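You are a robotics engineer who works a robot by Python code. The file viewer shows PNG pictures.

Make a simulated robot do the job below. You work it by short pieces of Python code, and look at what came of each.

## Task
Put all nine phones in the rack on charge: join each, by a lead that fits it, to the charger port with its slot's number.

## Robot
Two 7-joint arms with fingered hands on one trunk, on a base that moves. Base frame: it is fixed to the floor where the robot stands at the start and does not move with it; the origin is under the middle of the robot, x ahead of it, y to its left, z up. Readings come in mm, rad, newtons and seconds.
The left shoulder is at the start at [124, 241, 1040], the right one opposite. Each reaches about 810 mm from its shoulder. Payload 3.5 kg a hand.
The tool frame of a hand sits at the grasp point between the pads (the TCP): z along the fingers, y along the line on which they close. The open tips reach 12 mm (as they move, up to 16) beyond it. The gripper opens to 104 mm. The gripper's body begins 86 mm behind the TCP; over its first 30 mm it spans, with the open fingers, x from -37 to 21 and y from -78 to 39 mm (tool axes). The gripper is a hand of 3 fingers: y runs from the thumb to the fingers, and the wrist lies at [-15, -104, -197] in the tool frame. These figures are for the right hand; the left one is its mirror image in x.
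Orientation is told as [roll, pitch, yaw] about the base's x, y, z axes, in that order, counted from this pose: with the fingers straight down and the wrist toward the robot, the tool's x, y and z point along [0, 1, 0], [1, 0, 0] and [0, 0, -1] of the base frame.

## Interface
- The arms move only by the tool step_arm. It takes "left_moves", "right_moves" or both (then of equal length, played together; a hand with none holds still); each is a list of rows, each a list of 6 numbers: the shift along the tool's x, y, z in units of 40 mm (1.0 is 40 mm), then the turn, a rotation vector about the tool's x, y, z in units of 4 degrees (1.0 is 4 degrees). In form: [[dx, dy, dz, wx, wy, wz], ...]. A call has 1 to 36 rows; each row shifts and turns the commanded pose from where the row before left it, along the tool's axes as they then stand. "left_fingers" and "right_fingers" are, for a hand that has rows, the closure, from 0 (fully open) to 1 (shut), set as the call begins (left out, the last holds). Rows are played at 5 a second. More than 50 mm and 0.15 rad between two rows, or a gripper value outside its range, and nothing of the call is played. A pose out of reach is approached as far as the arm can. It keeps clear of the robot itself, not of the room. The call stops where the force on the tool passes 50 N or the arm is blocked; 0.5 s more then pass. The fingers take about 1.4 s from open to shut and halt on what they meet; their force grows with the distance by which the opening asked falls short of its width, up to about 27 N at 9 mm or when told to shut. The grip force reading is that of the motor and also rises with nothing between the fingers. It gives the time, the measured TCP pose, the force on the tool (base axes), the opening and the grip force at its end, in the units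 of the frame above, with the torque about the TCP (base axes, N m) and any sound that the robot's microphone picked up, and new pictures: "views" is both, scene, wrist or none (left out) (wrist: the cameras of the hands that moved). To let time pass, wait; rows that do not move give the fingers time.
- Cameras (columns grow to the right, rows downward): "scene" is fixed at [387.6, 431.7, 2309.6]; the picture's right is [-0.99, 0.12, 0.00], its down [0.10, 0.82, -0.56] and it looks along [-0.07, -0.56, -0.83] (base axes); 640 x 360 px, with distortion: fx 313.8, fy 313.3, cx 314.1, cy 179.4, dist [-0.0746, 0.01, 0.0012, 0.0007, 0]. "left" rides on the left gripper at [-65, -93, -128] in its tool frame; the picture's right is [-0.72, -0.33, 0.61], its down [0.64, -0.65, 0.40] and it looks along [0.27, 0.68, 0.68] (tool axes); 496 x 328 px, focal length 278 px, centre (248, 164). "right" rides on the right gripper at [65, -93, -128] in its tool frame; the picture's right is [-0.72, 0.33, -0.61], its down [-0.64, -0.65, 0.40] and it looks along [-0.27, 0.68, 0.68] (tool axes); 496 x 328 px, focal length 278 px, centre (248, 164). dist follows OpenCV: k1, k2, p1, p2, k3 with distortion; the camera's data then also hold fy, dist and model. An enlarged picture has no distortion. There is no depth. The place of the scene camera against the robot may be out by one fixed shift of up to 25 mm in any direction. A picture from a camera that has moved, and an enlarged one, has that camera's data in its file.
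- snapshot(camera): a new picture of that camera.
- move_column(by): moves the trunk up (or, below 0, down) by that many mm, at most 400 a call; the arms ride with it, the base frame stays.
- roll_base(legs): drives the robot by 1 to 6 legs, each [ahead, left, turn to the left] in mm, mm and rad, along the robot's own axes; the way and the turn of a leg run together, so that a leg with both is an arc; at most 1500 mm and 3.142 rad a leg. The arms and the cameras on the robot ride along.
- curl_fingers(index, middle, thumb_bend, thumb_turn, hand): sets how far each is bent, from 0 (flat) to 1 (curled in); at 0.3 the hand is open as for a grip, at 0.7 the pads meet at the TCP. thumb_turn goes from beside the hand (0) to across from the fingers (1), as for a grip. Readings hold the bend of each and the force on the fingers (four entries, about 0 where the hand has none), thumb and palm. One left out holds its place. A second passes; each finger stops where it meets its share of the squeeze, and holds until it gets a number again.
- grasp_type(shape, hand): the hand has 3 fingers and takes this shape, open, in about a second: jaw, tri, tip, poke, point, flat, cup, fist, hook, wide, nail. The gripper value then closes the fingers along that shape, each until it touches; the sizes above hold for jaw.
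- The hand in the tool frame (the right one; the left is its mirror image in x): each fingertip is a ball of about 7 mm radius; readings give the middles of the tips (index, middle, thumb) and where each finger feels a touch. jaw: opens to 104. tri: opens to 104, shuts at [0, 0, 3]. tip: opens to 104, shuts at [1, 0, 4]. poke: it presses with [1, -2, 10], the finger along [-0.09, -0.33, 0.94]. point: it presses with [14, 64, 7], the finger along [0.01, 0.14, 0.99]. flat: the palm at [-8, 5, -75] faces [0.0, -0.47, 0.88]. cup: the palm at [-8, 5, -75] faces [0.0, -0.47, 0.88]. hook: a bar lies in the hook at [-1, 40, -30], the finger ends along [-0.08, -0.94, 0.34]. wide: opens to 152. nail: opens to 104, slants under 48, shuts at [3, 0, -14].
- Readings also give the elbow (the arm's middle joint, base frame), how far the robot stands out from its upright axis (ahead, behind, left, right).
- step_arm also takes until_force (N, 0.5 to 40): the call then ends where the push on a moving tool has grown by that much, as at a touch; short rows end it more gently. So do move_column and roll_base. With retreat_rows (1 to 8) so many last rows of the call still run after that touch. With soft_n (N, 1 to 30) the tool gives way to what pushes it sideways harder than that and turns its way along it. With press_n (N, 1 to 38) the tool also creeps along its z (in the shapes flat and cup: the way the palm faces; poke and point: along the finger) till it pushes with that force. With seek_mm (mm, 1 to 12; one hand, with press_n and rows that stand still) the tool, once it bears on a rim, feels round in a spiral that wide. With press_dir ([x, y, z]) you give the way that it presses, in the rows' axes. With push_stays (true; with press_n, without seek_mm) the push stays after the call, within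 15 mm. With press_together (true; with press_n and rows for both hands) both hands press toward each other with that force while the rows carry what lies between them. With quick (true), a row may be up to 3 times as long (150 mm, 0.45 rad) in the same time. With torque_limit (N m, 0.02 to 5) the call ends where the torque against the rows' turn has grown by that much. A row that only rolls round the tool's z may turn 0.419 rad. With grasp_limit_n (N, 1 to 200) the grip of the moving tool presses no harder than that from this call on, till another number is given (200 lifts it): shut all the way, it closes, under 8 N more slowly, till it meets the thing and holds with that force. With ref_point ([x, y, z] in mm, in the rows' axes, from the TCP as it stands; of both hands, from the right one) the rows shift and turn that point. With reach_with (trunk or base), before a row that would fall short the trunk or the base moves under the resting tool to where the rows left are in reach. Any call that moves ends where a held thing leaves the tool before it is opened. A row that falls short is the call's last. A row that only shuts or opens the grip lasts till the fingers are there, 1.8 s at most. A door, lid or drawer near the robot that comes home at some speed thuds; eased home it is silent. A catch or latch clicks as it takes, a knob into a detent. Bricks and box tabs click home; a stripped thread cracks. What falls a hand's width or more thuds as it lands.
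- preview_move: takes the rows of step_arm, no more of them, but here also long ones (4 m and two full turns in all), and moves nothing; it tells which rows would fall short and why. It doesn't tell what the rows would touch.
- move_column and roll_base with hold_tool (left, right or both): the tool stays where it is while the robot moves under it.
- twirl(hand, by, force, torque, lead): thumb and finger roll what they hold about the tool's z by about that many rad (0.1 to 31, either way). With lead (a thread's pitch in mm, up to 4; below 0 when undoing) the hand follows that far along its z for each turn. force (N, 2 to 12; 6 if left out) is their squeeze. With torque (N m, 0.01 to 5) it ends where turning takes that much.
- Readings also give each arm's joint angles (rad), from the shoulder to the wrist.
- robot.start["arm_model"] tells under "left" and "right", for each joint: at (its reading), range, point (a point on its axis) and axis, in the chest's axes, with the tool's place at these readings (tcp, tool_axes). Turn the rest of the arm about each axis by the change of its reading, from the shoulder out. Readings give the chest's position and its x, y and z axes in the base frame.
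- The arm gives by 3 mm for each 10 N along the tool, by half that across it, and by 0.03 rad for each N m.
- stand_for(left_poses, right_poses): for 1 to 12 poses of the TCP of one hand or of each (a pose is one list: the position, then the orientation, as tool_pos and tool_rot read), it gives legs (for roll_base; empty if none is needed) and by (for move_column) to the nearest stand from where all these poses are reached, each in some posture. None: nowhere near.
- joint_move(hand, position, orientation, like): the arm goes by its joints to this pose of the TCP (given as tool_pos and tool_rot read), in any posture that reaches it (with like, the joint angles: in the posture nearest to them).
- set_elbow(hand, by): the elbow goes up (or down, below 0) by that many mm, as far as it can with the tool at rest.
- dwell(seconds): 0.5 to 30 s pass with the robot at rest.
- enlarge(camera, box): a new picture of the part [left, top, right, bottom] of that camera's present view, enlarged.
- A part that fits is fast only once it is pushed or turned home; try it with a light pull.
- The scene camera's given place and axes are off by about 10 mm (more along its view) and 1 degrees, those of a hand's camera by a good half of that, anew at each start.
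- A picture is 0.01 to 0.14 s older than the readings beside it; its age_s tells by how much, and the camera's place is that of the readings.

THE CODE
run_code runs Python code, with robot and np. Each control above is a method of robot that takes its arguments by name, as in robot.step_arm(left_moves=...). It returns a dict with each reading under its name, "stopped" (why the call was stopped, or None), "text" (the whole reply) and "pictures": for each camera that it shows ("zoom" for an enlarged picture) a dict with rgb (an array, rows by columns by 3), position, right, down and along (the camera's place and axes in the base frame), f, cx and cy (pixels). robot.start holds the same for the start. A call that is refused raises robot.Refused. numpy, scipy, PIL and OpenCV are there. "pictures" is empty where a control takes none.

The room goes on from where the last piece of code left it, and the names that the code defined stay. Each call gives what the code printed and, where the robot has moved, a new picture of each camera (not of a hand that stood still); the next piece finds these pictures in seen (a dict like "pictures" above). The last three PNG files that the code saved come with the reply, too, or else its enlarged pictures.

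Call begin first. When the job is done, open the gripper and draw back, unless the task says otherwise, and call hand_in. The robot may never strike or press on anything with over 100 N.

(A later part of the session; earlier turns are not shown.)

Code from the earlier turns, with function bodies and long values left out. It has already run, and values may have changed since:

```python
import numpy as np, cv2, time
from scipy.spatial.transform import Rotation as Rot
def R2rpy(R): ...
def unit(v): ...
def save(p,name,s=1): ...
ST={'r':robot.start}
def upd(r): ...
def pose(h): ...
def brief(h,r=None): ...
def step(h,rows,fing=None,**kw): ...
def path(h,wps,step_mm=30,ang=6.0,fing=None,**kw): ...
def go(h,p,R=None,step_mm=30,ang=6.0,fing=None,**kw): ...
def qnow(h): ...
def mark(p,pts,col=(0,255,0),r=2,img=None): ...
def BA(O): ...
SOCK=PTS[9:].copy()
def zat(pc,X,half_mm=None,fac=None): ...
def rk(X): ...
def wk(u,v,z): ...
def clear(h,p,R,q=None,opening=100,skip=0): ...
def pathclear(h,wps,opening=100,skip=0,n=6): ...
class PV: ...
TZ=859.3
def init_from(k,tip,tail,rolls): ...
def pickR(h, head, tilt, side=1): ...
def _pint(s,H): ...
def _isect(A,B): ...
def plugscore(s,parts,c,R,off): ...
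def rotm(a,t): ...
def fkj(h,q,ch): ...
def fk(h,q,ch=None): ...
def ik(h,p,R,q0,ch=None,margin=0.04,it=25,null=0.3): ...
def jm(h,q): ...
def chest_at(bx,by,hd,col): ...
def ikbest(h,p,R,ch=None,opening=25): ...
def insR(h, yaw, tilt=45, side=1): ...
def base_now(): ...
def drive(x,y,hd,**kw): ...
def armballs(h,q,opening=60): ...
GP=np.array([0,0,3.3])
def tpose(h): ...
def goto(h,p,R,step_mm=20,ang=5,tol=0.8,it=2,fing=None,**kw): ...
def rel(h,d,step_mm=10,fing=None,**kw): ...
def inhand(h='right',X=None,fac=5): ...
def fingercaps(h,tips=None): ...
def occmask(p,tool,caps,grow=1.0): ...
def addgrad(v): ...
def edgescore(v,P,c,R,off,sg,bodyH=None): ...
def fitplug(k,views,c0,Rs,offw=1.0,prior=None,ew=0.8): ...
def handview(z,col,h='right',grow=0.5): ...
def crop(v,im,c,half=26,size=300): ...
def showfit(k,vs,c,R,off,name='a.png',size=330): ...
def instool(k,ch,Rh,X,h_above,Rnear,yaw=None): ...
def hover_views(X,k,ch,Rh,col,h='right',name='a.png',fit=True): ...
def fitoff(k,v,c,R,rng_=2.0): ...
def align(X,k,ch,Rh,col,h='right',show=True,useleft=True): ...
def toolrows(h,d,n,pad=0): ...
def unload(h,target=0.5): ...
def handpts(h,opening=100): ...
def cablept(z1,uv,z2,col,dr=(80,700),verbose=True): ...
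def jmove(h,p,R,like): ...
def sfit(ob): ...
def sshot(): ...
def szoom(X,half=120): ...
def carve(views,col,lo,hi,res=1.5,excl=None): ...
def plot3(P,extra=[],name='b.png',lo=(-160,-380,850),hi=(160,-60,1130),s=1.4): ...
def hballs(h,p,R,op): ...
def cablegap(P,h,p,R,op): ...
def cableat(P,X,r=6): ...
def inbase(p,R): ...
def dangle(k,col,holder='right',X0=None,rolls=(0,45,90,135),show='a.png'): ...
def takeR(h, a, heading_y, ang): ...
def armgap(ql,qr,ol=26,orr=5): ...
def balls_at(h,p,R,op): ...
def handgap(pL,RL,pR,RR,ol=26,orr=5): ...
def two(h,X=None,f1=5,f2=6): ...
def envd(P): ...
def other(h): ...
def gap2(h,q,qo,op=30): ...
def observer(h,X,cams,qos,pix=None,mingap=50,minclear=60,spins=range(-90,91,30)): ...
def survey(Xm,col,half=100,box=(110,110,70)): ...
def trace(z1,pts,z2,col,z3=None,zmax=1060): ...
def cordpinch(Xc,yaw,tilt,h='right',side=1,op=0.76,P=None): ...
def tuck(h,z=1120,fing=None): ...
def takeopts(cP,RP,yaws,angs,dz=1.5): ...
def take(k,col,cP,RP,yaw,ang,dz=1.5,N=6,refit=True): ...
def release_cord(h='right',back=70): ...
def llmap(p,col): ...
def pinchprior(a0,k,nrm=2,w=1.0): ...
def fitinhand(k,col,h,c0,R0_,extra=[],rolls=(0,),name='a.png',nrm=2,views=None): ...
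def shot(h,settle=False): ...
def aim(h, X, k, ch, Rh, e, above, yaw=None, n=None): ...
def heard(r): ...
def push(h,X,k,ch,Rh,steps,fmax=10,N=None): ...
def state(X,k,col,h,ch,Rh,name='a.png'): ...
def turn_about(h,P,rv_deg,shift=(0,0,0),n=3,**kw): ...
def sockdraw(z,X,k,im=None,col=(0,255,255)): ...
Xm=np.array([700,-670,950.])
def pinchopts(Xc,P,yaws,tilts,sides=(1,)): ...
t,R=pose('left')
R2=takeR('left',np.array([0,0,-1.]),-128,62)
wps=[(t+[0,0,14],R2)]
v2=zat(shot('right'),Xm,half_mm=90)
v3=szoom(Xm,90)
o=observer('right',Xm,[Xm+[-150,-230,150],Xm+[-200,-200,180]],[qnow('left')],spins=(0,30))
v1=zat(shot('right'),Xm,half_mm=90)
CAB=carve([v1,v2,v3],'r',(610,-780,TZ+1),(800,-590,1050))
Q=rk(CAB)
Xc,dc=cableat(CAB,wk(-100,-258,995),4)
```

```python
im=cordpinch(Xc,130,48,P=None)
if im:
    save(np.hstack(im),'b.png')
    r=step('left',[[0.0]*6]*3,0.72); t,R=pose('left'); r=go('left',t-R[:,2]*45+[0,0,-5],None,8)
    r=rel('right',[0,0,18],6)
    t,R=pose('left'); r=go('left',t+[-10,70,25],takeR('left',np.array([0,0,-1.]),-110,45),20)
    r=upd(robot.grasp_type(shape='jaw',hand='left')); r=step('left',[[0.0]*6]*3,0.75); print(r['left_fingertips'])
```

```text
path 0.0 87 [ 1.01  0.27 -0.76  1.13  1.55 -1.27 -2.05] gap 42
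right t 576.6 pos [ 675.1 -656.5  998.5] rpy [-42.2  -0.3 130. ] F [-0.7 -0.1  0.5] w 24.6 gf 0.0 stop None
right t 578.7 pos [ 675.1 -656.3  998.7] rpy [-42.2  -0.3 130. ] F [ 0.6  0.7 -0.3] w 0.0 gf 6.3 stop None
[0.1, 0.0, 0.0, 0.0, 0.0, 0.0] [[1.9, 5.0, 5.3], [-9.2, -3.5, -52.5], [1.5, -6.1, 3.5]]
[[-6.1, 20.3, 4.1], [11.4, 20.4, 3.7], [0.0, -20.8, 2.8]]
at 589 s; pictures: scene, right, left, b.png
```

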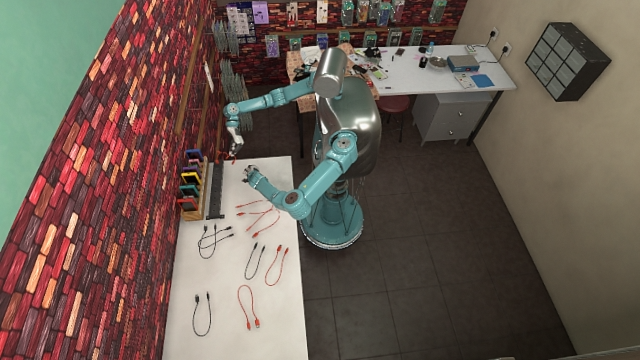

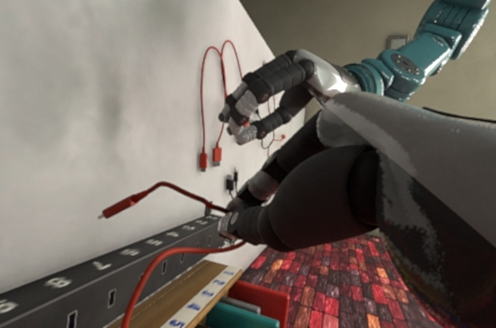

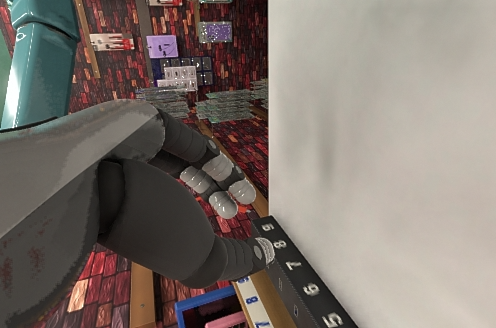

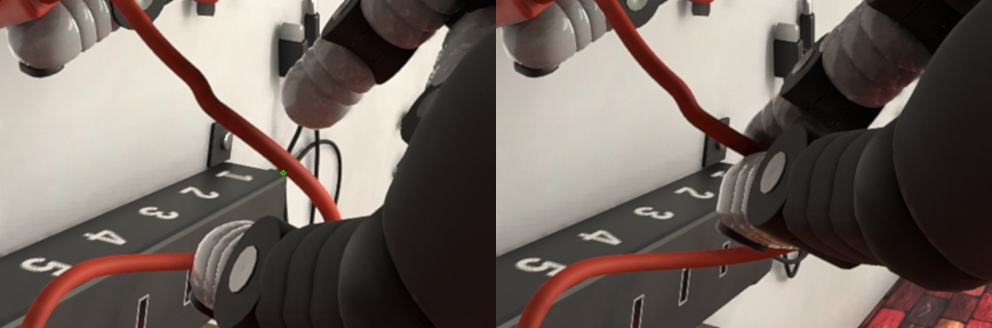

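```python
X=pose('right')[0]+[0,0,-80]
o=observer('left',X,[X+[-170,230,120],X+[-130,250,130]],[qnow('right')],spins=(0,30,60))
r=go('left',o[0][2],o[0][3])
cP,RP,vs=dangle('C','r',X0=X)
GPL=np.array([2.6,0,3.7])
takeopts(cP,RP,(-80,-100,-120,-140),(68,))
```

```text
obs 0.57 99 [ 664.5  -500.57 1036.83] [ 27.46 -32.97 -69.36] [ 505.4 -426.8 1055.8] 60
obs 0.41 109 [ 692.59 -497.92 1031.96] [ 19.59 -32.36 -71.29] [ 545.4 -406.8 1065.8] 60
obs 0.35 131 [ 661.38 -479.94  992.86] [ -5.65 -33.31 -39.05] [ 505.4 -426.8 1055.8] 30
-419.0 [ 680.71 -666.24  934.59] axis [ 0.54 -0.01 -0.84] thick dir 13 [ 0.09  0.33  0.23 -0.12]
-418.4 [ 680.74 -666.39  934.68] axis [ 0.53  0.02 -0.85] thick dir 15 [ 0.01  0.25  0.23 -0.15]
-418.3 [ 680.79 -666.6   934.65] axis [ 0.53  0.02 -0.85] thick dir 14 [0.16 0.18 0.23 0.01]
-418.1 [ 680.85 -666.61  934.6 ] axis [ 0.52  0.04 -0.85] thick dir 14 [ 0.11  0.21  0.24 -0.05]
-80 68 e 0.1 cl -83 jm 0.46 gap 64 63
-100 68 e 0.1 cl -68 jm 0.49 gap 62 63
-120 68 e 0.0 cl -42 jm 0.51 gap 59 58
-140 68 e 0.0 cl -4 jm 0.58 gap 54 54
at 591 s; pictures: scene, left, a.png
```

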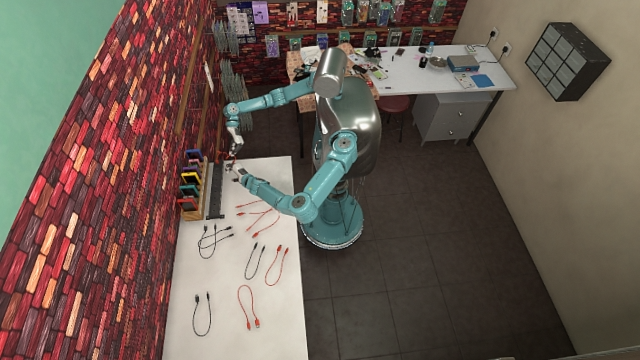

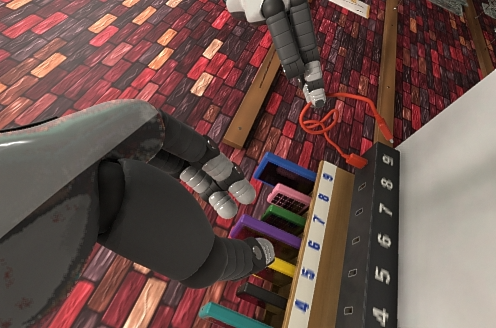

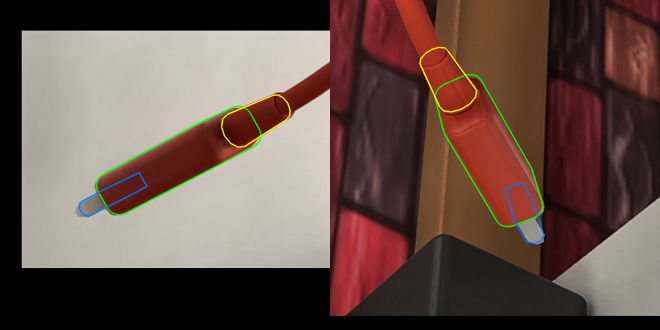

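```python
r=rel('right',[-10,10,20],10); r=upd(robot.dwell(seconds=4))
cP,RP,vs=dangle('C','r',X0=cP+[-10,10,20],rolls=(0,90))
save(np.hstack([zat(shot('right'),cP+[0,0,30],half_mm=50)['rgb'],zat(shot('left'),cP+[0,0,30],half_mm=60)['rgb']]),'b.png')
```

```text
-436.3 [ 670.8  -656.95  954.58] axis [ 0.54 -0.01 -0.84] thick dir 12 [-0.29  0.05  0.04  0.05]
-246.7 [ 669.93 -656.6   953.31] axis [ 0.46  0.06 -0.88] thick dir 97 [-0.06 -0.02 -0.03 -0.07]
at 596 s; pictures: scene, right, a.png, b.png
```

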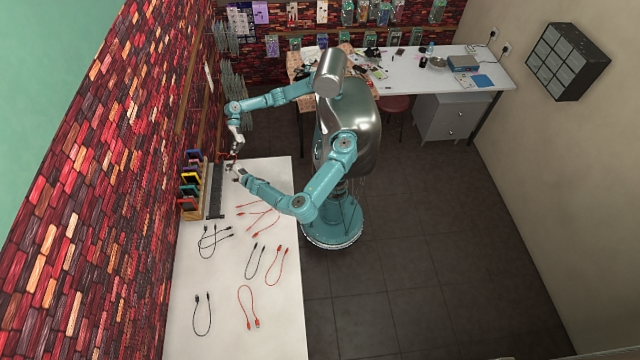

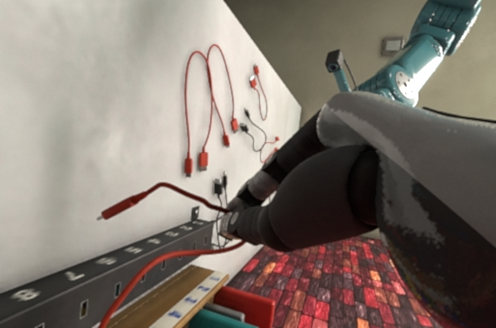

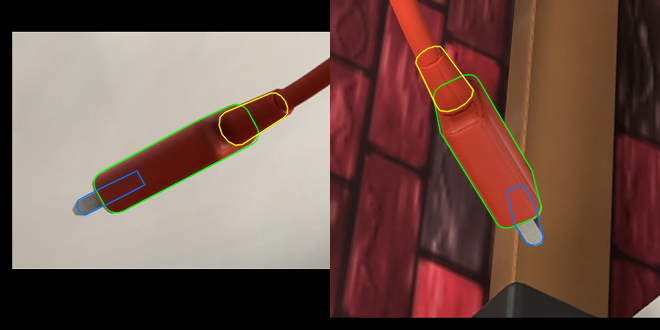

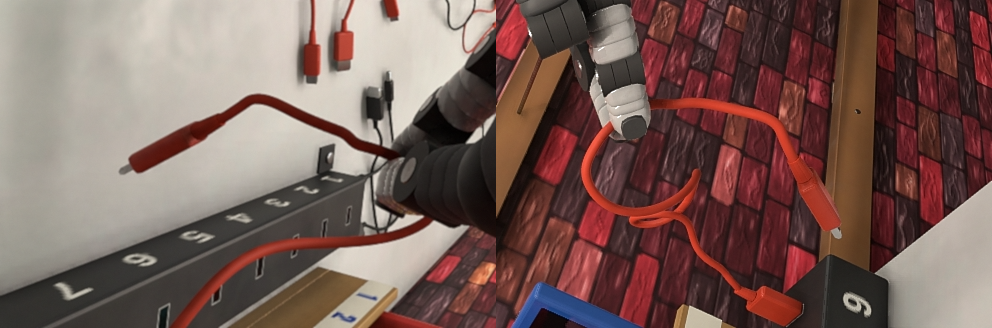

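```python
def handpts(h,opening=100,shape=None):
    s=1 if h=='right' else -1; o=opening/2+6; shape=shape or ST['r'].get(h+'_shape','tip')
    if opening>50:
        P=[(0,o,3,8),(0,-o,3,9),(0,o+6,-15,9),(0,-o-6,-15,10),(0,o+4,-35,10),(0,-o-6,-45,14),(-s*14,o+4,-35,10)]
    else:
        k=o-10
        if shape=='tip':
            P=[(0,o,4,8),(0,-o,3,9),(0,o+12,-9,9),(0,-o-11,-14,10),(0,31+0.6*k,-29,10),(0,-32-0.6*k,-45,14),(-s*15,31,-29,10),(-s*12,8,-32,9),(0,26+0.8*k,-19,9),(0,-27-0.8*k,-30,11),(0,33,-50,10),(-s*15,33,-50,10),(0,-40,-65,20)]
        else:
            P=[(s*6,o,4,8),(0,-o,3,9),(s*6,o+12,-9,9),(0,-o-11,-14,10),(s*5,31+0.6*k,-29,10),(0,-32-0.6*k,-45,14),(-s*13,31+0.6*k,-29,10),(-s*11,o,4,8),(-s*12,o+12,-9,9),(s*5,26+0.8*k,-19,9),(0,-27-0.8*k,-30,11),(s*4,33,-50,10),(-s*15,33,-50,10),(0,-40,-65,20)]
    P+=[(0,30,-70,13),(-s*15,30,-70,13),(0,-45,-80,22),(-s*8,10,-100,30),(-s*8,-40,-110,32),(-s*10,-60,-150,40),(-s*15,-104,-197,48),(s*68,-98,-138,28),(s*45,-115,-165,22)]
    return np.array(P,float)
def takeR2(h,a,y,ang):
    y=unit(y-a*(y@a)); s=1 if h=='right' else -1
    x=s*a*np.sin(np.radians(ang))+np.cross(y,a)*np.cos(np.radians(ang)); return np.array([x,y,np.cross(x,y)]).T
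def takeopts(cP,RP,ang,dz=1.4,deltas=(0,15,-15,30,-30),faces=(0,180),GPx=None):
    out=[]; GPx=GPL if GPx is None else GPx
    for f in faces:
      for d in deltas:
        y=RP@rotm([1,0,0],np.radians(f+d))[:,2]; RL=takeR2('left',RP[:,0],y,ang)
        if RL[0,2]<-0.5 or RL[1,2]>0.6: continue
        pL=cP-RP[:,0]*dz-RL@GPx
        wps=[(pL-RL[:,2]*80,RL),(pL-RL[:,2]*30,RL),(pL,RL)]; e,cl,q=pathclear('left',wps,26,n=4)
        gp=min(handgap(p,R,*pose('right'))[0] for p,R in wps)
        print(len(out),'face',f,'delta',d,'rpy',np.round(np.degrees(R2rpy(RL))),'e',round(e,1),'cl',round(cl),'jm',round(jm('left',q),2),'gap',round(gp),round(gap2('left',q,qnow('right')))); out.append(RL)
    return out
OPT=takeopts(cP,RP,68)
```

```text
0 face 180 delta 0 rpy [  75.   32. -168.] e 105.7 cl 57 jm 0.04 gap 44 60
1 face 180 delta 15 rpy [ 66.  32. 174.] e 114.3 cl 52 jm 0.04 gap 38 62
2 face 180 delta -15 rpy [  84.   29. -151.] e 94.3 cl 54 jm 0.04 gap 50 88
3 face 180 delta 30 rpy [ 57.  31. 157.] e 128.3 cl 19 jm 0.04 gap 34 18
4 face 180 delta -30 rpy [  91.   24. -135.] e 0.0 cl 40 jm 0.5 gap 54 52
at 596 s; pictures: none, as the robot has not moved
```

```python
def take(k,col,cP,RP,RL,dz=1.4,N=6,close=True,pre=True):
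    pL=cP-RP[:,0]*dz-RL@GPL
    wps=[(pL-RL[:,2]*80,RL),(pL-RL[:,2]*30,RL),(pL,RL)]
    pre=[(wps[0][0]+[-10,50,10],RL)] if pre else []; e,cl,q=pathclear('left',pre+wps,26,n=4)
    if e>3 or cl<10: print('no path',e,cl); return None
    r=path('left',pre+[wps[0]],20,fing=0.76); r=goto('left',*wps[1],12,it=1)
    if r['stopped']: return None
    r=goto('left',pL,RL,6,it=1)
    if r['stopped']: return None
    for it in range(2):
        za,zb=two('left',f2=5); t,R=za['tool']
        vs=[PV(z,col,occmask(z,za['tool'],fingercaps('left'),0.5)) for z in (za,zb)]
        pr=lambda c,R_: 1.0*np.sum((c-cP)**2)+3*np.sum((Rot.from_matrix(R_.T@RP).as_rotvec()*8)**2)
        s,c,Rp,off=fitplug(k,vs,cP,[RP],prior=pr)[0]; e=c-Rp[:,0]*dz-(t+R@GPL); print('centre err (tool)',R.T@e,'axis',Rp[:,0],off.ravel())
        if np.linalg.norm(e)>6 or np.linalg.norm((R.T@e)[[0,2]])<0.8 or it==1: break
        r=step('left',toolrows('left',e,2,1))
    im=showfit(k,vs,c,Rp,off,None)
    if np.linalg.norm(e)>6 or not close: save(im,'b.png'); return None
    r=step('left',[[0.0]*6]*4,1.0,grasp_limit_n=N); brief('left'); print(r['left_finger forces'],r['left_fingertips'])
    za,zb=two('left',f2=5); save(np.hstack([im[:328],za['rgb'],zb['rgb']]),'b.png',0.9)
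    return im
def fingercaps(h,tips=None):
    tips=np.array(tips if tips is not None else ST['r'][h+'_fingertips']); s=1 if h=='right' else -1
    i,m,t=tips
    ch=[[(i,8.3),(i+[0,13,-12],9),(i+[0,22,-33],10),(np.array([0,33,-80.]),11)],
        [(t,9.3),(t+[0,-12,-17],10),(t+[0,-22,-46],14),(np.array([0,-48,-85.]),24)],
        [(m,8),(np.array([-12*s,8,-32.]),9),(np.array([-15*s,31,-29.]),10),(np.array([-15*s,33,-80.]),11)] if m[2]<-20 else [(m,8.3),(m+[0,13,-12],9),(m+[-2*s,22,-33],10),(np.array([-15*s,33,-80.]),11)]]
    return [(a[0],a[1],b[0],b[1]) for c in ch for a,b in zip(c[:-1],c[1:])]
im=take('C','r',cP,RP,OPT[4])
```

```text
centre err (tool) [0.06 1.66 0.16] axis [ 0.55 -0.1  -0.83] [ 0.14  0.03 -0.02 -0.12]
left t 606.4 pos [ 668.7 -651.8  953. ] rpy [  90.8   23.5 -135.3] F [0.6 0.  0.2] w 0.2 gf 5.7 stop None
[0.0, 0.0, 0.0, 0.0, 0.1, 0.0] [[-6.7, 4.4, 3.9], [11.0, 3.9, 2.3], [1.5, -4.3, 2.9]]
at 607 s; pictures: scene, left, b.png
```

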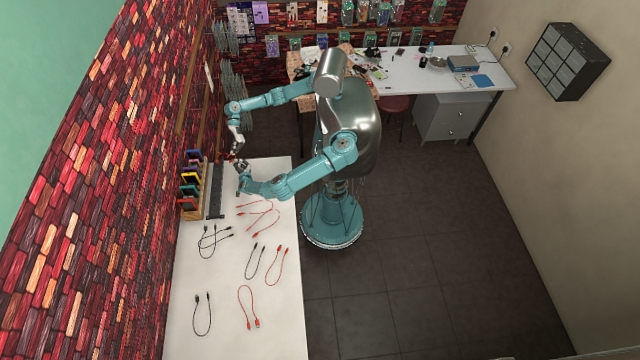

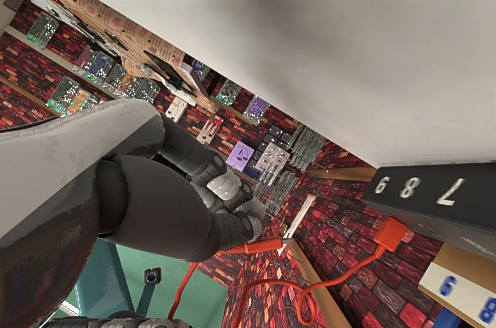

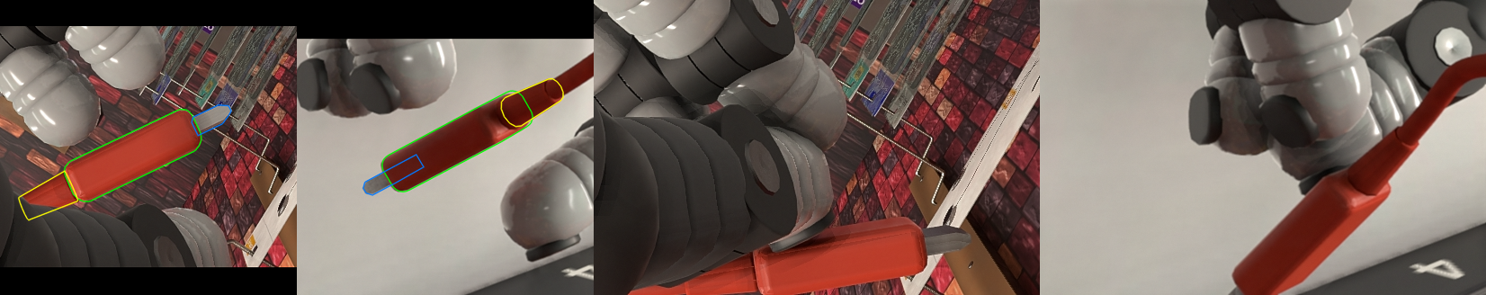

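```python
t,R=pose('left'); r=go('left',t-R[:,2]*25,None,6); r=step('left',[[0.0]*6]*3,0.75); t,R=pose('left'); r=go('left',t-R[:,2]*40+[0,30,10],None,12)
X=pose('right')[0]+[0,0,-80]
o=observer('left',X,[X+[-170,230,120],X+[-130,250,130]],[qnow('right')],spins=(30,60))
r=go('left',o[0][2],o[0][3])
cP,RP,vs=dangle('C','r',X0=X)
```

```text
obs 0.51 124 [ 649.68 -471.34 1013.26] [ -5.65 -33.31 -39.05] [ 493.7 -418.2 1076.2] 30
obs 0.46 93 [ 652.8  -491.97 1057.23] [ 27.46 -32.97 -69.36] [ 493.7 -418.2 1076.2] 60
obs 0.18 103 [ 680.89 -489.32 1052.36] [ 19.59 -32.36 -71.29] [ 533.7 -398.2 1086.2] 60
-430.1 [ 670.98 -656.69  954.14] axis [ 0.54 -0.01 -0.84] thick dir 12 [-0.09 -0.01 -0.03  0.05]
-430.0 [ 670.95 -656.68  954.17] axis [ 0.54 -0.01 -0.84] thick dir 12 [-0.12  0.02 -0.03  0.05]
-430.0 [ 670.94 -656.62  954.16] axis [ 0.54 -0.01 -0.84] thick dir 12 [-0.05 -0.01 -0.02  0.01]
-233.0 [ 669.99 -656.19  952.91] axis [ 0.47  0.05 -0.88] thick dir 101 [-0.02  0.07  0.15  0.03]
at 616 s; pictures: scene, left, a.png
```

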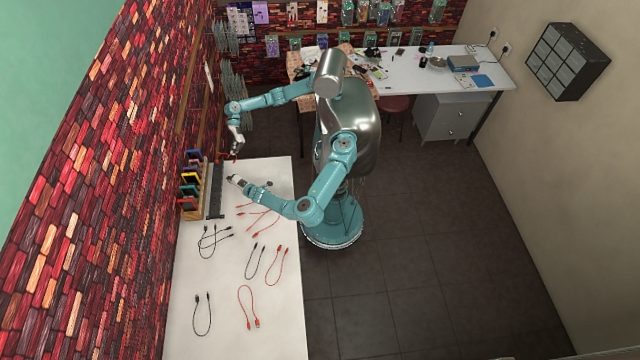

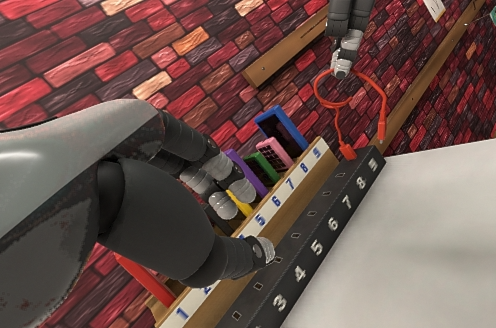

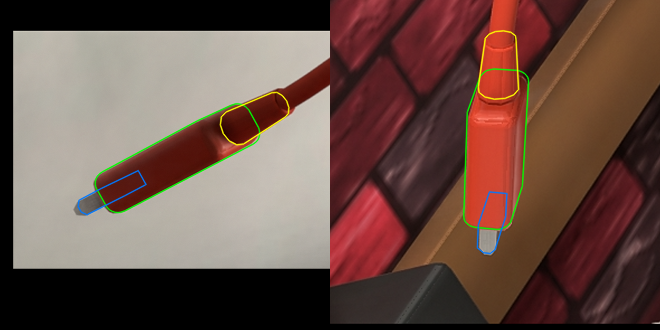

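```python
def present_search(cP,RP,ang,faces=(0,180),N=400,maxrot=60,side_t=2):
    t,R=pose('right'); rg=np.random.default_rng(1); out=[]; qr0=qnow('right')
    for i in range(N):
        rv=rg.normal(0,1,3); rv*=np.radians(maxrot)*rg.uniform()**0.5/np.linalg.norm(rv); Q=Rot.from_rotvec(rv).as_matrix()
        c=np.array([660,cP[1],950.]); pR=c+Q@(t-cP); RR=Q@R; Rp=Q@RP
        if pR[2]<c[2]+35 or clear('right',pR,RR,None,10)<25: continue
        for f in faces:
            RL=takeR2('left',Rp[:,0],Rp@rotm([1,0,0],np.radians(f))[:,2],ang)
            if RL[0,2]<-0.1 or RL[1,2]>0.3 or RL[2,2]>0.05: continue
            pL=c-RL@GPL; cl=min(clear('left',pL,RL,None,26),clear('left',pL-RL[:,2]*80,RL,None,26))
            if cl<25: continue
            gp=handgap(pL,RL,pR,RR)[0]
            if gp<20: continue
            qr,e=ik('right',pR,RR,qr0); ql,e2=ik('left',pL,RL,[0.9,0.3,-1.1,1.2,1.8,-0.6,-2.0])
            if max(e,e2)>1: continue
            out.append((min(jm('right',qr),jm('left',ql),0.6)-0.15*np.linalg.norm(rv),rv,f,pR,RR,RL,gp,cl,Rp[:,0]))
    out.sort(key=lambda a:-a[0])
    for a in out[:6]: print(round(a[0],2),np.round(np.degrees(a[1])),a[2],'R',np.round(np.degrees(R2rpy(a[4]))),'L',np.round(np.degrees(R2rpy(a[5]))),round(a[6]),round(a[7]),a[8],a[3])
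    return out
PS=present_search(cP,RP,68,N=1500,maxrot=70)
```

```text
0.28 [13. -6. 26.] 180 R [-56.  -3. 157.] L [  64.   42. -149.] 46 59 [ 0.53  0.41 -0.74] [ 645.37 -671.52 1030.17]
0.27 [-14.  -3. -65.] 0 R [-44.  13.  64.] L [ 47. -39. -45.] 32 37 [ 0.15 -0.67 -0.73] [ 670.78 -628.92 1027.29]
0.26 [  3. -13.  34.] 180 R [-52.   9. 164.] L [  81.   44. -130.] 46 53 [ 0.61  0.38 -0.7 ] [ 632.54 -662.59 1027.93]
0.22 [  7. -13.  27.] 180 R [-56.   6. 157.] L [  75.   47. -141.] 46 55 [ 0.63  0.36 -0.68] [ 633.77 -666.04 1028.02]
0.2 [-30.   4. -51.] 0 R [-31.  27.  80.] L [ 27. -30. -22.] 32 72 [ 0.1  -0.76 -0.65] [ 683.79 -613.65 1016.66]
0.19 [22.  3. 17.] 180 R [-57. -17. 150.] L [  49.   34. -165.] 46 66 [ 0.42  0.46 -0.78] [ 659.74 -681.38 1029.07]
at 616 s; pictures: none, as the robot has not moved
```

```python
a=PS[0]; r=go('right',a[3],a[4],8,3); brief('right'); r=upd(robot.dwell(seconds=1))
cP,RP,vs=dangle('C','r',X0=np.array([660,cP[1],950.]))
print(RP)
OPT=takeopts(cP,RP,68,deltas=(0,-10,-18),faces=(0,180))
```

```text
right t 618.7 pos [ 644.7 -669.8 1030.6] rpy [-56.   -3.2 156.6] F [ 1.1 -0.9 -1.4] w 0.0 gf 6.0 stop None
-480.8 [ 661.55 -666.01  947.61] axis [ 0.57  0.17 -0.8 ] thick dir 28 [-0.28 -0.76 -0.81 -0.03]
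-480.7 [ 661.54 -666.1   947.58] axis [ 0.57  0.17 -0.8 ] thick dir 28 [-0.22 -0.73 -0.86  0.  ]
-480.2 [ 661.72 -666.5   947.69] axis [ 0.57  0.18 -0.8 ] thick dir 28 [-0.09 -0.8  -0.78  0.23]
-279.7 [ 663.47 -666.82  947.71] axis [ 0.57  0.31 -0.76] thick dir 119 [-0.1  -0.4  -0.33  0.04]
[[ 0.57 -0.4   0.72]
 [ 0.17  0.91  0.38]
 [-0.8  -0.09  0.59]]
0 face 180 delta 0 rpy [  75.   36. -152.] e 0.0 cl 58 jm 0.47 gap 52 50
1 face 180 delta -10 rpy [  82.   34. -140.] e 0.2 cl 57 jm 0.45 gap 54 54
2 face 180 delta -18 rpy [  87.   32. -131.] e 0.0 cl 55 jm 0.46 gap 56 56
at 620 s; pictures: scene, right, a.png
```

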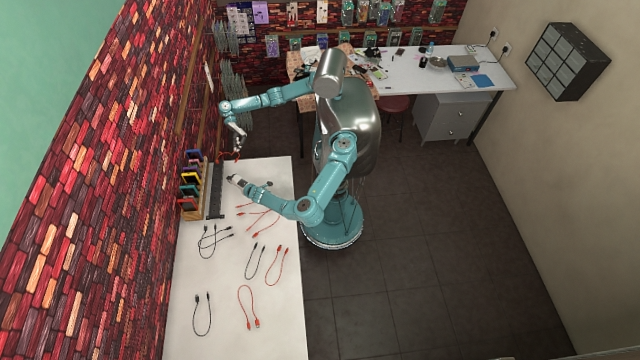

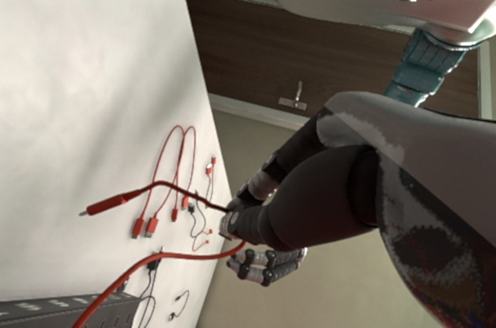

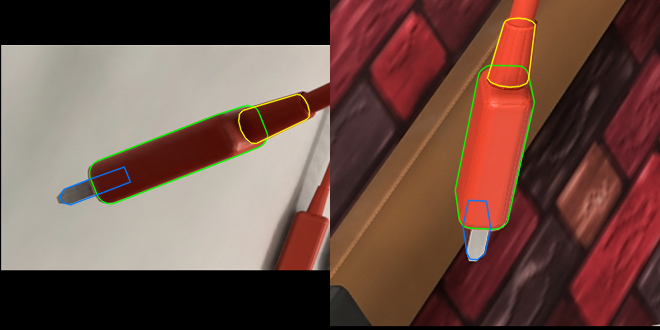

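```python
sv=PV(zat(sshot(),cP,fac=8),'r'); vs3=vs+[sv]
s,cP,RP,off=fitplug('C',vs3,cP,[RP])[0]; print(cP,RP[:,0],off.ravel()); showfit('C',vs3,cP,RP,off)
GPL=np.array([2.6,0,2.6])
RL=takeR2('left',RP[:,0],-RP[:,2]*np.sign(RP[0,2]),68); print(np.degrees(R2rpy(RL)))
im=take('C','r',cP,RP,RL,N=3)
```

```text
[ 661.65 -666.87  947.98] [ 0.56  0.2  -0.8 ] [-0.15 -0.75 -0.79  0.48  0.02 -0.27]
[  72.95   36.23 -152.36]
centre err (tool) [-0.27 -0.35 -1.91] axis [ 0.58  0.14 -0.81] [ 0.16  0.01  0.03 -0.16]
centre err (tool) [-0.24  0.68  0.88] axis [ 0.58  0.14 -0.8 ] [ 0.19  0.4  -0.03 -0.45]
left t 632.0 pos [ 660.8 -663.9  947.7] rpy [  72.8   36.4 -152.4] F [-0.3 -0.1 -0.8] w 0.7 gf 3.6 stop None
[2.4, 1.2, 0.1, 0.0, 3.7, 0.0] [[-5.5, 9.5, 4.0], [11.2, 9.1, 3.6], [0.0, -8.2, 2.8]]
at 632 s; pictures: scene, left, a.png, b.png
```

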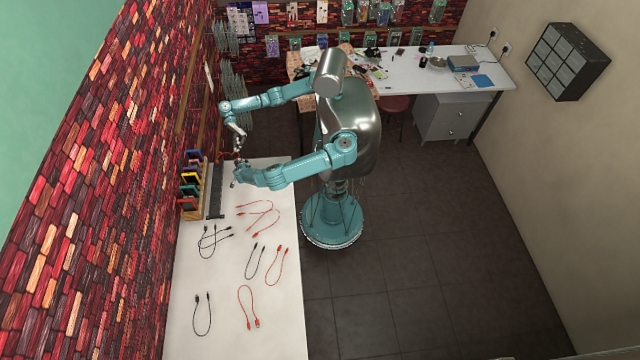

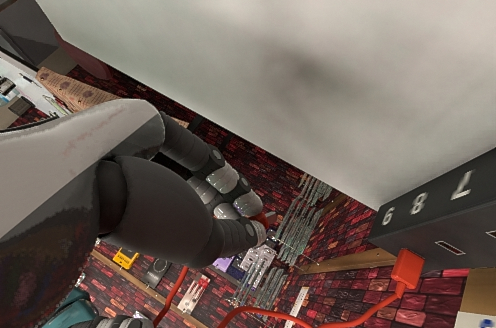

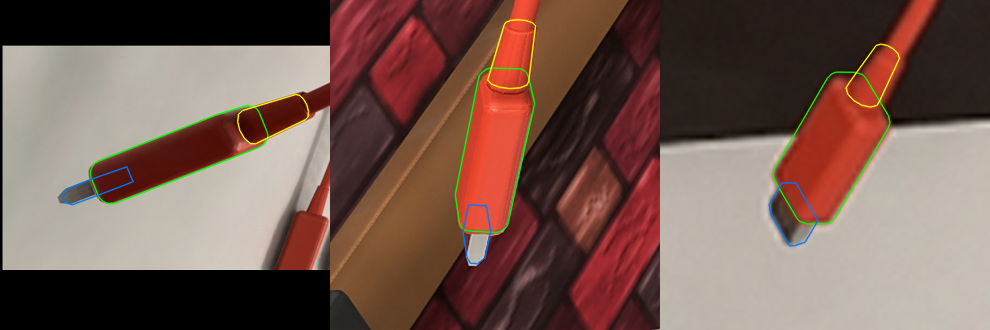

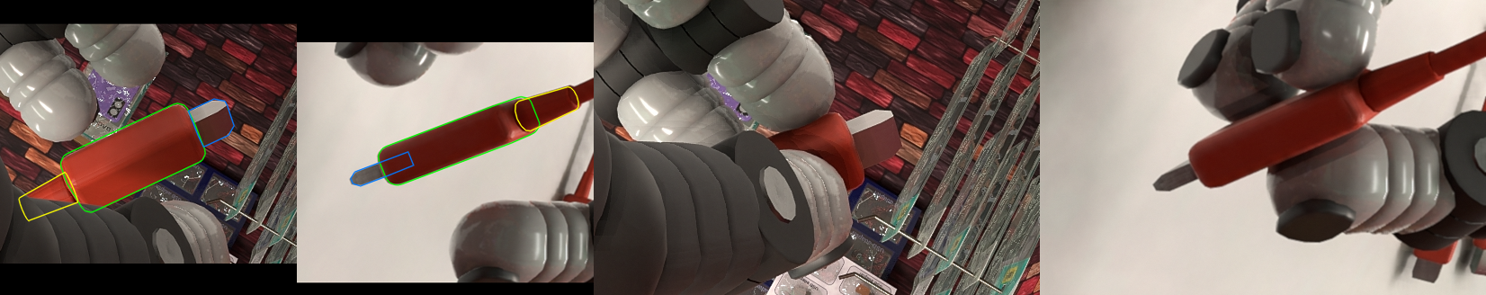

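```python
ims=[]
for N,T in ((10,6),(18,5)):
    r=step('left',[[0.0]*6]*3,grasp_limit_n=N); r=upd(robot.dwell(seconds=T)); print(N,r['left_grip_width'],r['left_finger forces'],r['left_fingertips'],r['stopped'])
    za,zb=two('left',f2=5); ims.append(np.vstack([za['rgb'],zb['rgb']]))
r=step('left',[[0.0]*6]*5,grasp_limit_n=7); print(r['left_finger forces'],r['left_fingertips'])
za,zb=two('left',f2=5); ims.append(np.vstack([za['rgb'],zb['rgb']]))
save(np.hstack(ims),'a.png',0.8)
```

```text
10 0.0 [6.3, 3.9, 0.0, 0.0, 10.5, 0.0] [[-6.2, 9.4, 4.5], [11.2, 9.1, 3.6], [0.4, -8.2, 3.7]] None
18 0.0 [0.0, 14.7, 0.0, 0.1, 18.6, 0.1] [[-5.0, 0.5, 1.7], [11.8, 8.1, 3.3], [0.0, -4.2, 3.2]] None
[0.0, 5.9, 0.0, 0.0, 7.8, 0.0] [[-6.5, 3.0, 3.6], [10.9, 6.6, 2.6], [-1.7, -4.8, 3.5]]
at 647 s; pictures: scene, a.png
```

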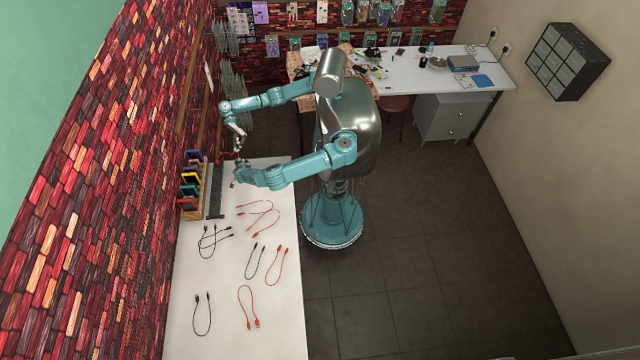

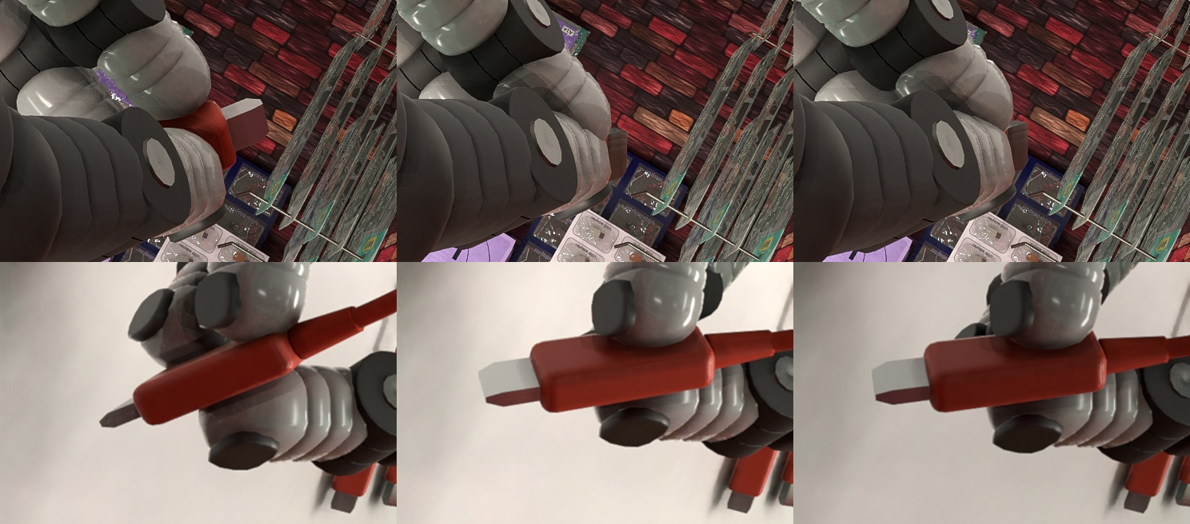

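```python
r=step('left',[[0.0]*6]*6,0.76); r=upd(robot.dwell(seconds=1))
def refit_open(k,col,cP,RP,scene=True):
    za,zb=two('left',f2=5); vs=[PV(z,col,occmask(z,za['tool'],fingercaps('left'),0.5)) for z in (za,zb)]
    if scene:
        z=zat(sshot(),cP,fac=8); m=occmask(z,za['tool'],fingercaps('left')+[(np.array([0,-10,-100.]),45,np.array([15,-104,-197.]),55)],1.0); vs.append(PV(z,col,m))
    pr=lambda c,R_: 0.3*np.sum((c-cP)**2)+1*np.sum((Rot.from_matrix(R_.T@RP).as_rotvec()*8)**2)
    s,c,Rp,off=fitplug(k,vs,cP,[RP],prior=pr)[0]; print('moved',c-cP,off.ravel()); return c,Rp,showfit(k,vs,c,Rp,off,None),za['tool']
c,Rp,im,_=refit_open('C','r',cP,RP)
GPL=np.array([2.6,0,2.4])
RL=takeR2('left',Rp[:,0],-Rp[:,2]*np.sign(Rp[0,2]),79); pL=c-Rp[:,0]*2.3-RL@GPL; print(pathclear('left',[(pL,RL)],26))
r=goto('left',pL,RL,5,3,tol=0.6,it=2)
c,Rp,im,(t,R)=refit_open('C','r',c,Rp); print('in tool',R.T@(c-t),R.T@Rp[:,0],R.T@Rp[:,2],ST['r']['left_fingertips'])
print('fingers in plug frame',[np.round(Rp.T@(t+R@np.array(f)-c),1).tolist() for f in ST['r']['left_fingertips']]); save(im,'a.png')
```

```text
moved [-2.63 -5.79 -4.28] [ 0.21  0.58 -0.41 -0.28  0.59  0.31]
(np.float64(3.015590729554377), np.float64(3.1062485414073535), array([ 1.1 ,  0.04, -1.88,  0.29,  0.21,  1.35, -0.95]))
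moved [-0.56 -0.21 -0.54] [ 0.55  0.37  0.2  -0.22  0.55  0.14]
in tool [-1.41  0.18  2.95] [-0.98  0.01  0.19] [-0.01 -1.   -0.03] [[-6.0, 19.5, 4.6], [11.1, 20.7, 4.3], [0.6, -19.9, 3.0]]
fingers in plug frame [[4.9, -0.2, -19.3], [-11.9, -3.2, -20.7], [-2.1, -1.0, 20.1]]
at 657 s; pictures: scene, left, a.png
```

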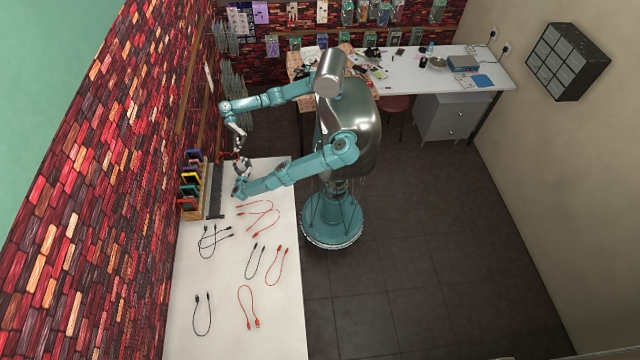

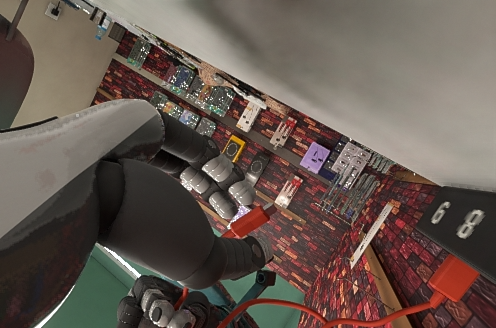

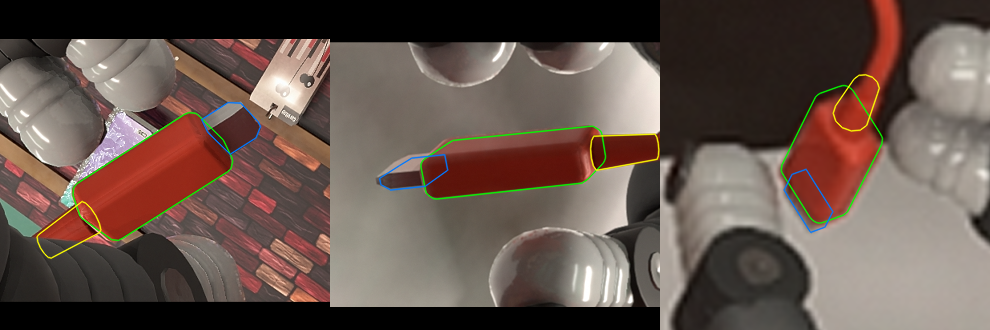

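```python
print(clear('left',*pose('left'),qnow('left'),26),qnow('left'))
r=step('left',toolrows('left',Rp@[1.5,0.7,0],1,1))
r=step('left',[[0.0]*6]*4,1.0,grasp_limit_n=3); print(r['left_finger forces'],r['left_fingertips'])
ims=[]
for N,T in ((7,1),(14,5)):
    r=step('left',[[0.0]*6]*3,grasp_limit_n=N); r=upd(robot.dwell(seconds=T)); print(N,r['left_grip_width'],r['left_finger forces'],r['left_fingertips'],r['stopped'])
    za,zb=two('left',f2=5); ims.append(np.vstack([za['rgb'],zb['rgb']]))
r=step('left',[[0.0]*6]*5,grasp_limit_n=6); print(r['left_finger forces'],r['left_fingertips'])
za,zb=two('left',f2=5); ims.append(np.vstack([za['rgb'],zb['rgb']]))
save(np.hstack(ims),'a.png',0.8)
```

```text
5.607090862652626 [ 1.09 -0.02 -1.95  0.16  0.27  1.41 -0.94]
[1.8, 0.7, 0.1, 0.1, 2.7, 0.0] [[-6.0, 7.5, 4.1], [11.3, 8.3, 4.7], [-0.4, -11.2, 4.1]]
7 1.9 [4.6, 1.9, 0.0, 0.0, 6.6, 0.0] [[-7.3, 6.2, 5.7], [11.3, 8.3, 4.7], [-0.1, -9.9, 3.2]] None
14 1.8 [8.8, 4.3, 0.0, 0.0, 13.3, 0.1] [[-4.9, 6.2, 3.8], [11.2, 6.9, 3.6], [0.6, -8.6, 1.1]] None
[4.0, 1.9, 0.0, 0.1, 5.9, 0.0] [[-5.4, 6.4, 3.3], [11.2, 6.9, 3.6], [0.0, -11.1, 2.3]]
at 670 s; pictures: scene, left, a.png
```

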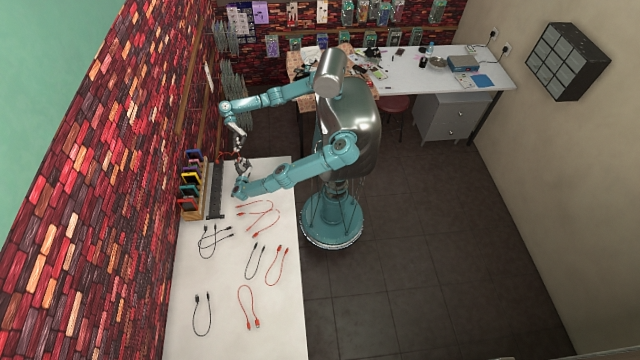

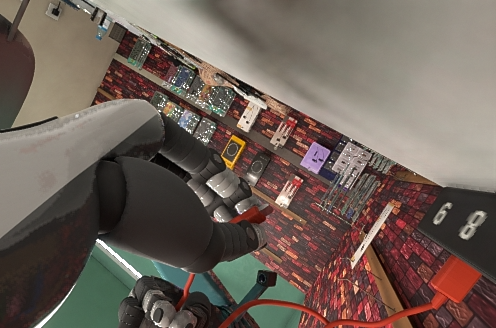

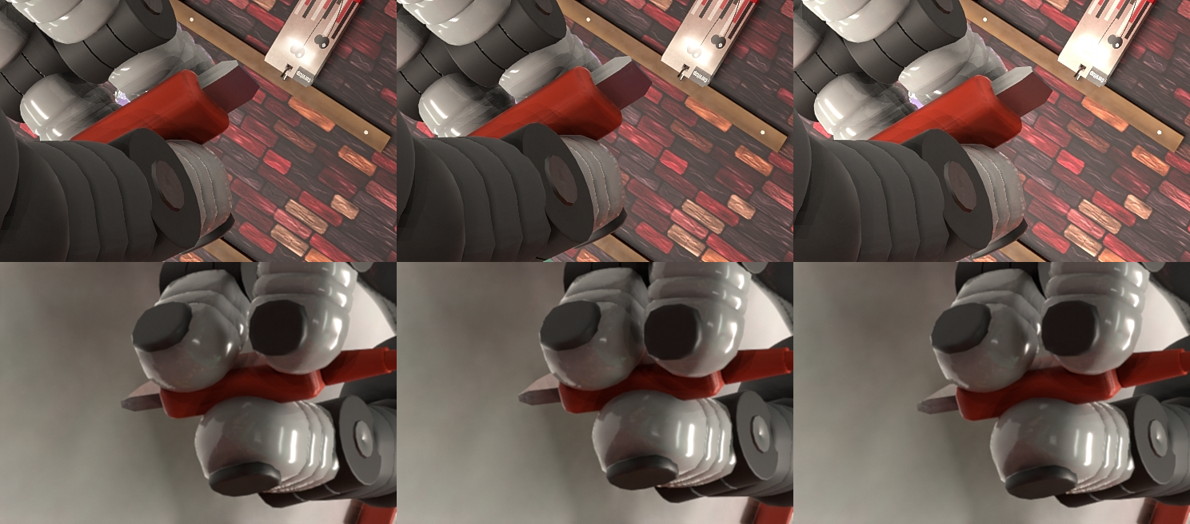

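```python
t,R=pose('left'); ch=R.T@(c-t); Rh=R.T@Rp
ch,Rh,HV0=fitinhand('C','r','left',ch,Rh,name='b.png')
r=release_cord()
R2=takeR('left',np.array([0,0,-1.]),-105,72); wps=[(t+[0,0,25],R),(np.array([665,-650,975.]),R2)]; print(pathclear('left',wps,5))
```

```text
-283.5 [-0.29 -0.19  0.59] axis [-0.99 -0.06  0.15] thick [ 0.06 -1.   -0.04] [ 0.01 -0.1   0.32  0.25]
-283.3 [-0.38 -0.37  0.29] axis [-0.99 -0.06  0.15] thick [ 0.06 -1.   -0.04] [ 0.01 -0.07  0.23  0.15]
-283.2 [-0.33 -0.34  0.29] axis [-0.99 -0.06  0.16] thick [ 0.05 -1.   -0.04] [ 0.01 -0.06  0.21  0.2 ]
(np.float64(0.0772996096629157), np.float64(8.332479244430033), array([ 0.81,  0.47, -1.19,  1.59,  0.55, -0.21, -1.07]))
at 675 s; pictures: scene, right, b.png
```

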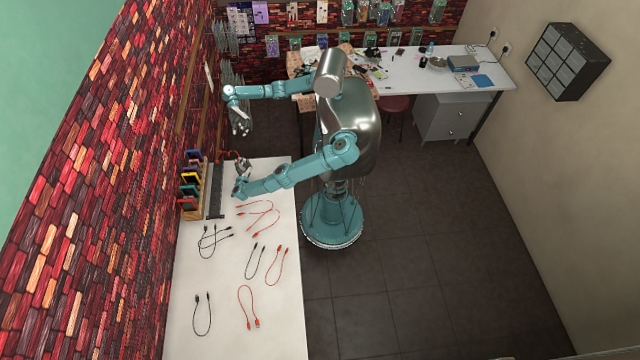

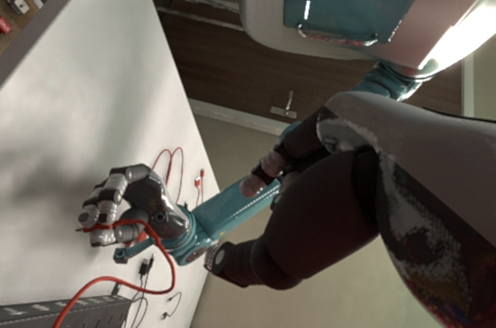

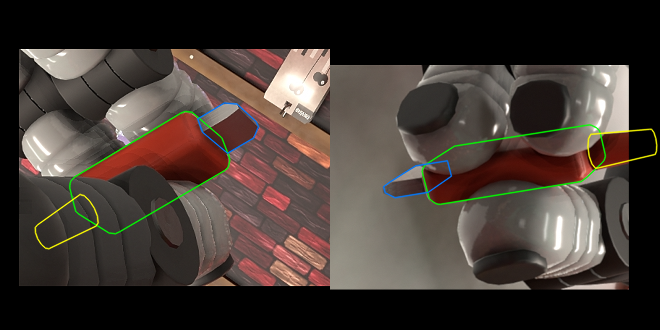

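```python
r=path('left',wps,8,3); brief('left'); print(qnow('left'))
Xp=pose('left')[0]
o=observer('right',Xp,[Xp+[-60,-290,40],Xp+[-20,-300,40],Xp+[-110,-280,40]],[qnow('left')],minclear=45,spins=(-30,0,30))
t,R=pose('right'); r=path('right',[(t+[-30,-50,0],R),(o[0][2],o[0][3])],20)
ch,Rh,HV=fitinhand('C','r','left',ch,Rh,extra=HV0)
p,R=instool('C',ch,Rh,SOCK[8],10,insR('left',-90,15)); print(p,np.degrees(R2rpy(R)))
for by,hd,col in ((-790,-0.25,380),(-750,-0.25,380),(-700,-0.25,380),(-700,-0.4,380),(-790,-0.1,380),(-700,-0.1,300)):
    print(by,hd,col,ik('left',p,R,qnow('left'),chest_at(102,by,hd,col)))
```

```text
left t 679.8 pos [ 665.4 -648.5  974.8] rpy [  72.1    0.2 -104.9] F [1.1 0.3 0.6] w 1.3 gf 5.4 stop None
[ 0.83  0.48 -1.2   1.6   0.52 -0.21 -1.03]
obs 0.53 126 [ 688.32 -822.15  978.87] [ 19.89 -45.44  43.43] [ 555.4 -928.5 1014.8] -30
obs 0.51 128 [ 668.28 -819.97  938.98] [ 49.69 -27.39  21.21] [ 555.4 -928.5 1014.8] 0
obs 0.48 124 [ 632.66 -809.54  914.06] [68.58 -3.74 11.94] [ 555.4 -928.5 1014.8] 30
-456.2 [-1.21 -0.58 -0.79] axis [-0.98 -0.05  0.17] thick [ 0.05 -1.   -0.03] [-0.   -0.11 -0.17 -0.04 -0.16  0.59  0.25  0.32]
-455.9 [-1.08 -0.6  -0.8 ] axis [-0.98 -0.05  0.18] thick [ 0.04 -1.   -0.03] [ 0.02 -0.19 -0.32 -0.12 -0.14  0.52  0.19  0.31]
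-455.7 [-1.16 -0.71 -0.95] axis [-0.98 -0.05  0.18] thick [ 0.04 -1.   -0.03] [ 0.02 -0.18 -0.07 -0.13 -0.13  0.52  0.14  0.25]
[ 880.83 -705.03 1052.86] [ 79.99  -2.91 -92.44]
-790 -0.25 380 (array([ 1.12,  0.7 , -1.27,  1.11,  0.68,  0.13, -0.88]), np.float64(0.042255753697313055))
-750 -0.25 380 (array([ 1.08,  0.6 , -1.17,  1.08,  0.64,  0.06, -0.93]), np.float64(0.027290017017683216))
-700 -0.25 380 (array([ 1.06,  0.46, -1.07,  1.01,  0.57, -0.01, -0.97]), np.float64(0.0177763751006912))
-700 -0.4 380 (array([ 0.83,  0.65, -0.77,  1.26,  0.45, -0.12, -0.96]), np.float64(0.00787182666418076))
-790 -0.1 380 (array([ 1.32,  0.42, -1.62,  0.8 ,  0.76,  0.29, -0.75]), np.float64(0.0018933091847493527))
-700 -0.1 300 (array([ 1.32,  0.34, -1.2 ,  1.07,  0.76, -0.14, -1.03]), np.float64(0.08292830070681231))
at 684 s; pictures: scene, right, left, a.png
```

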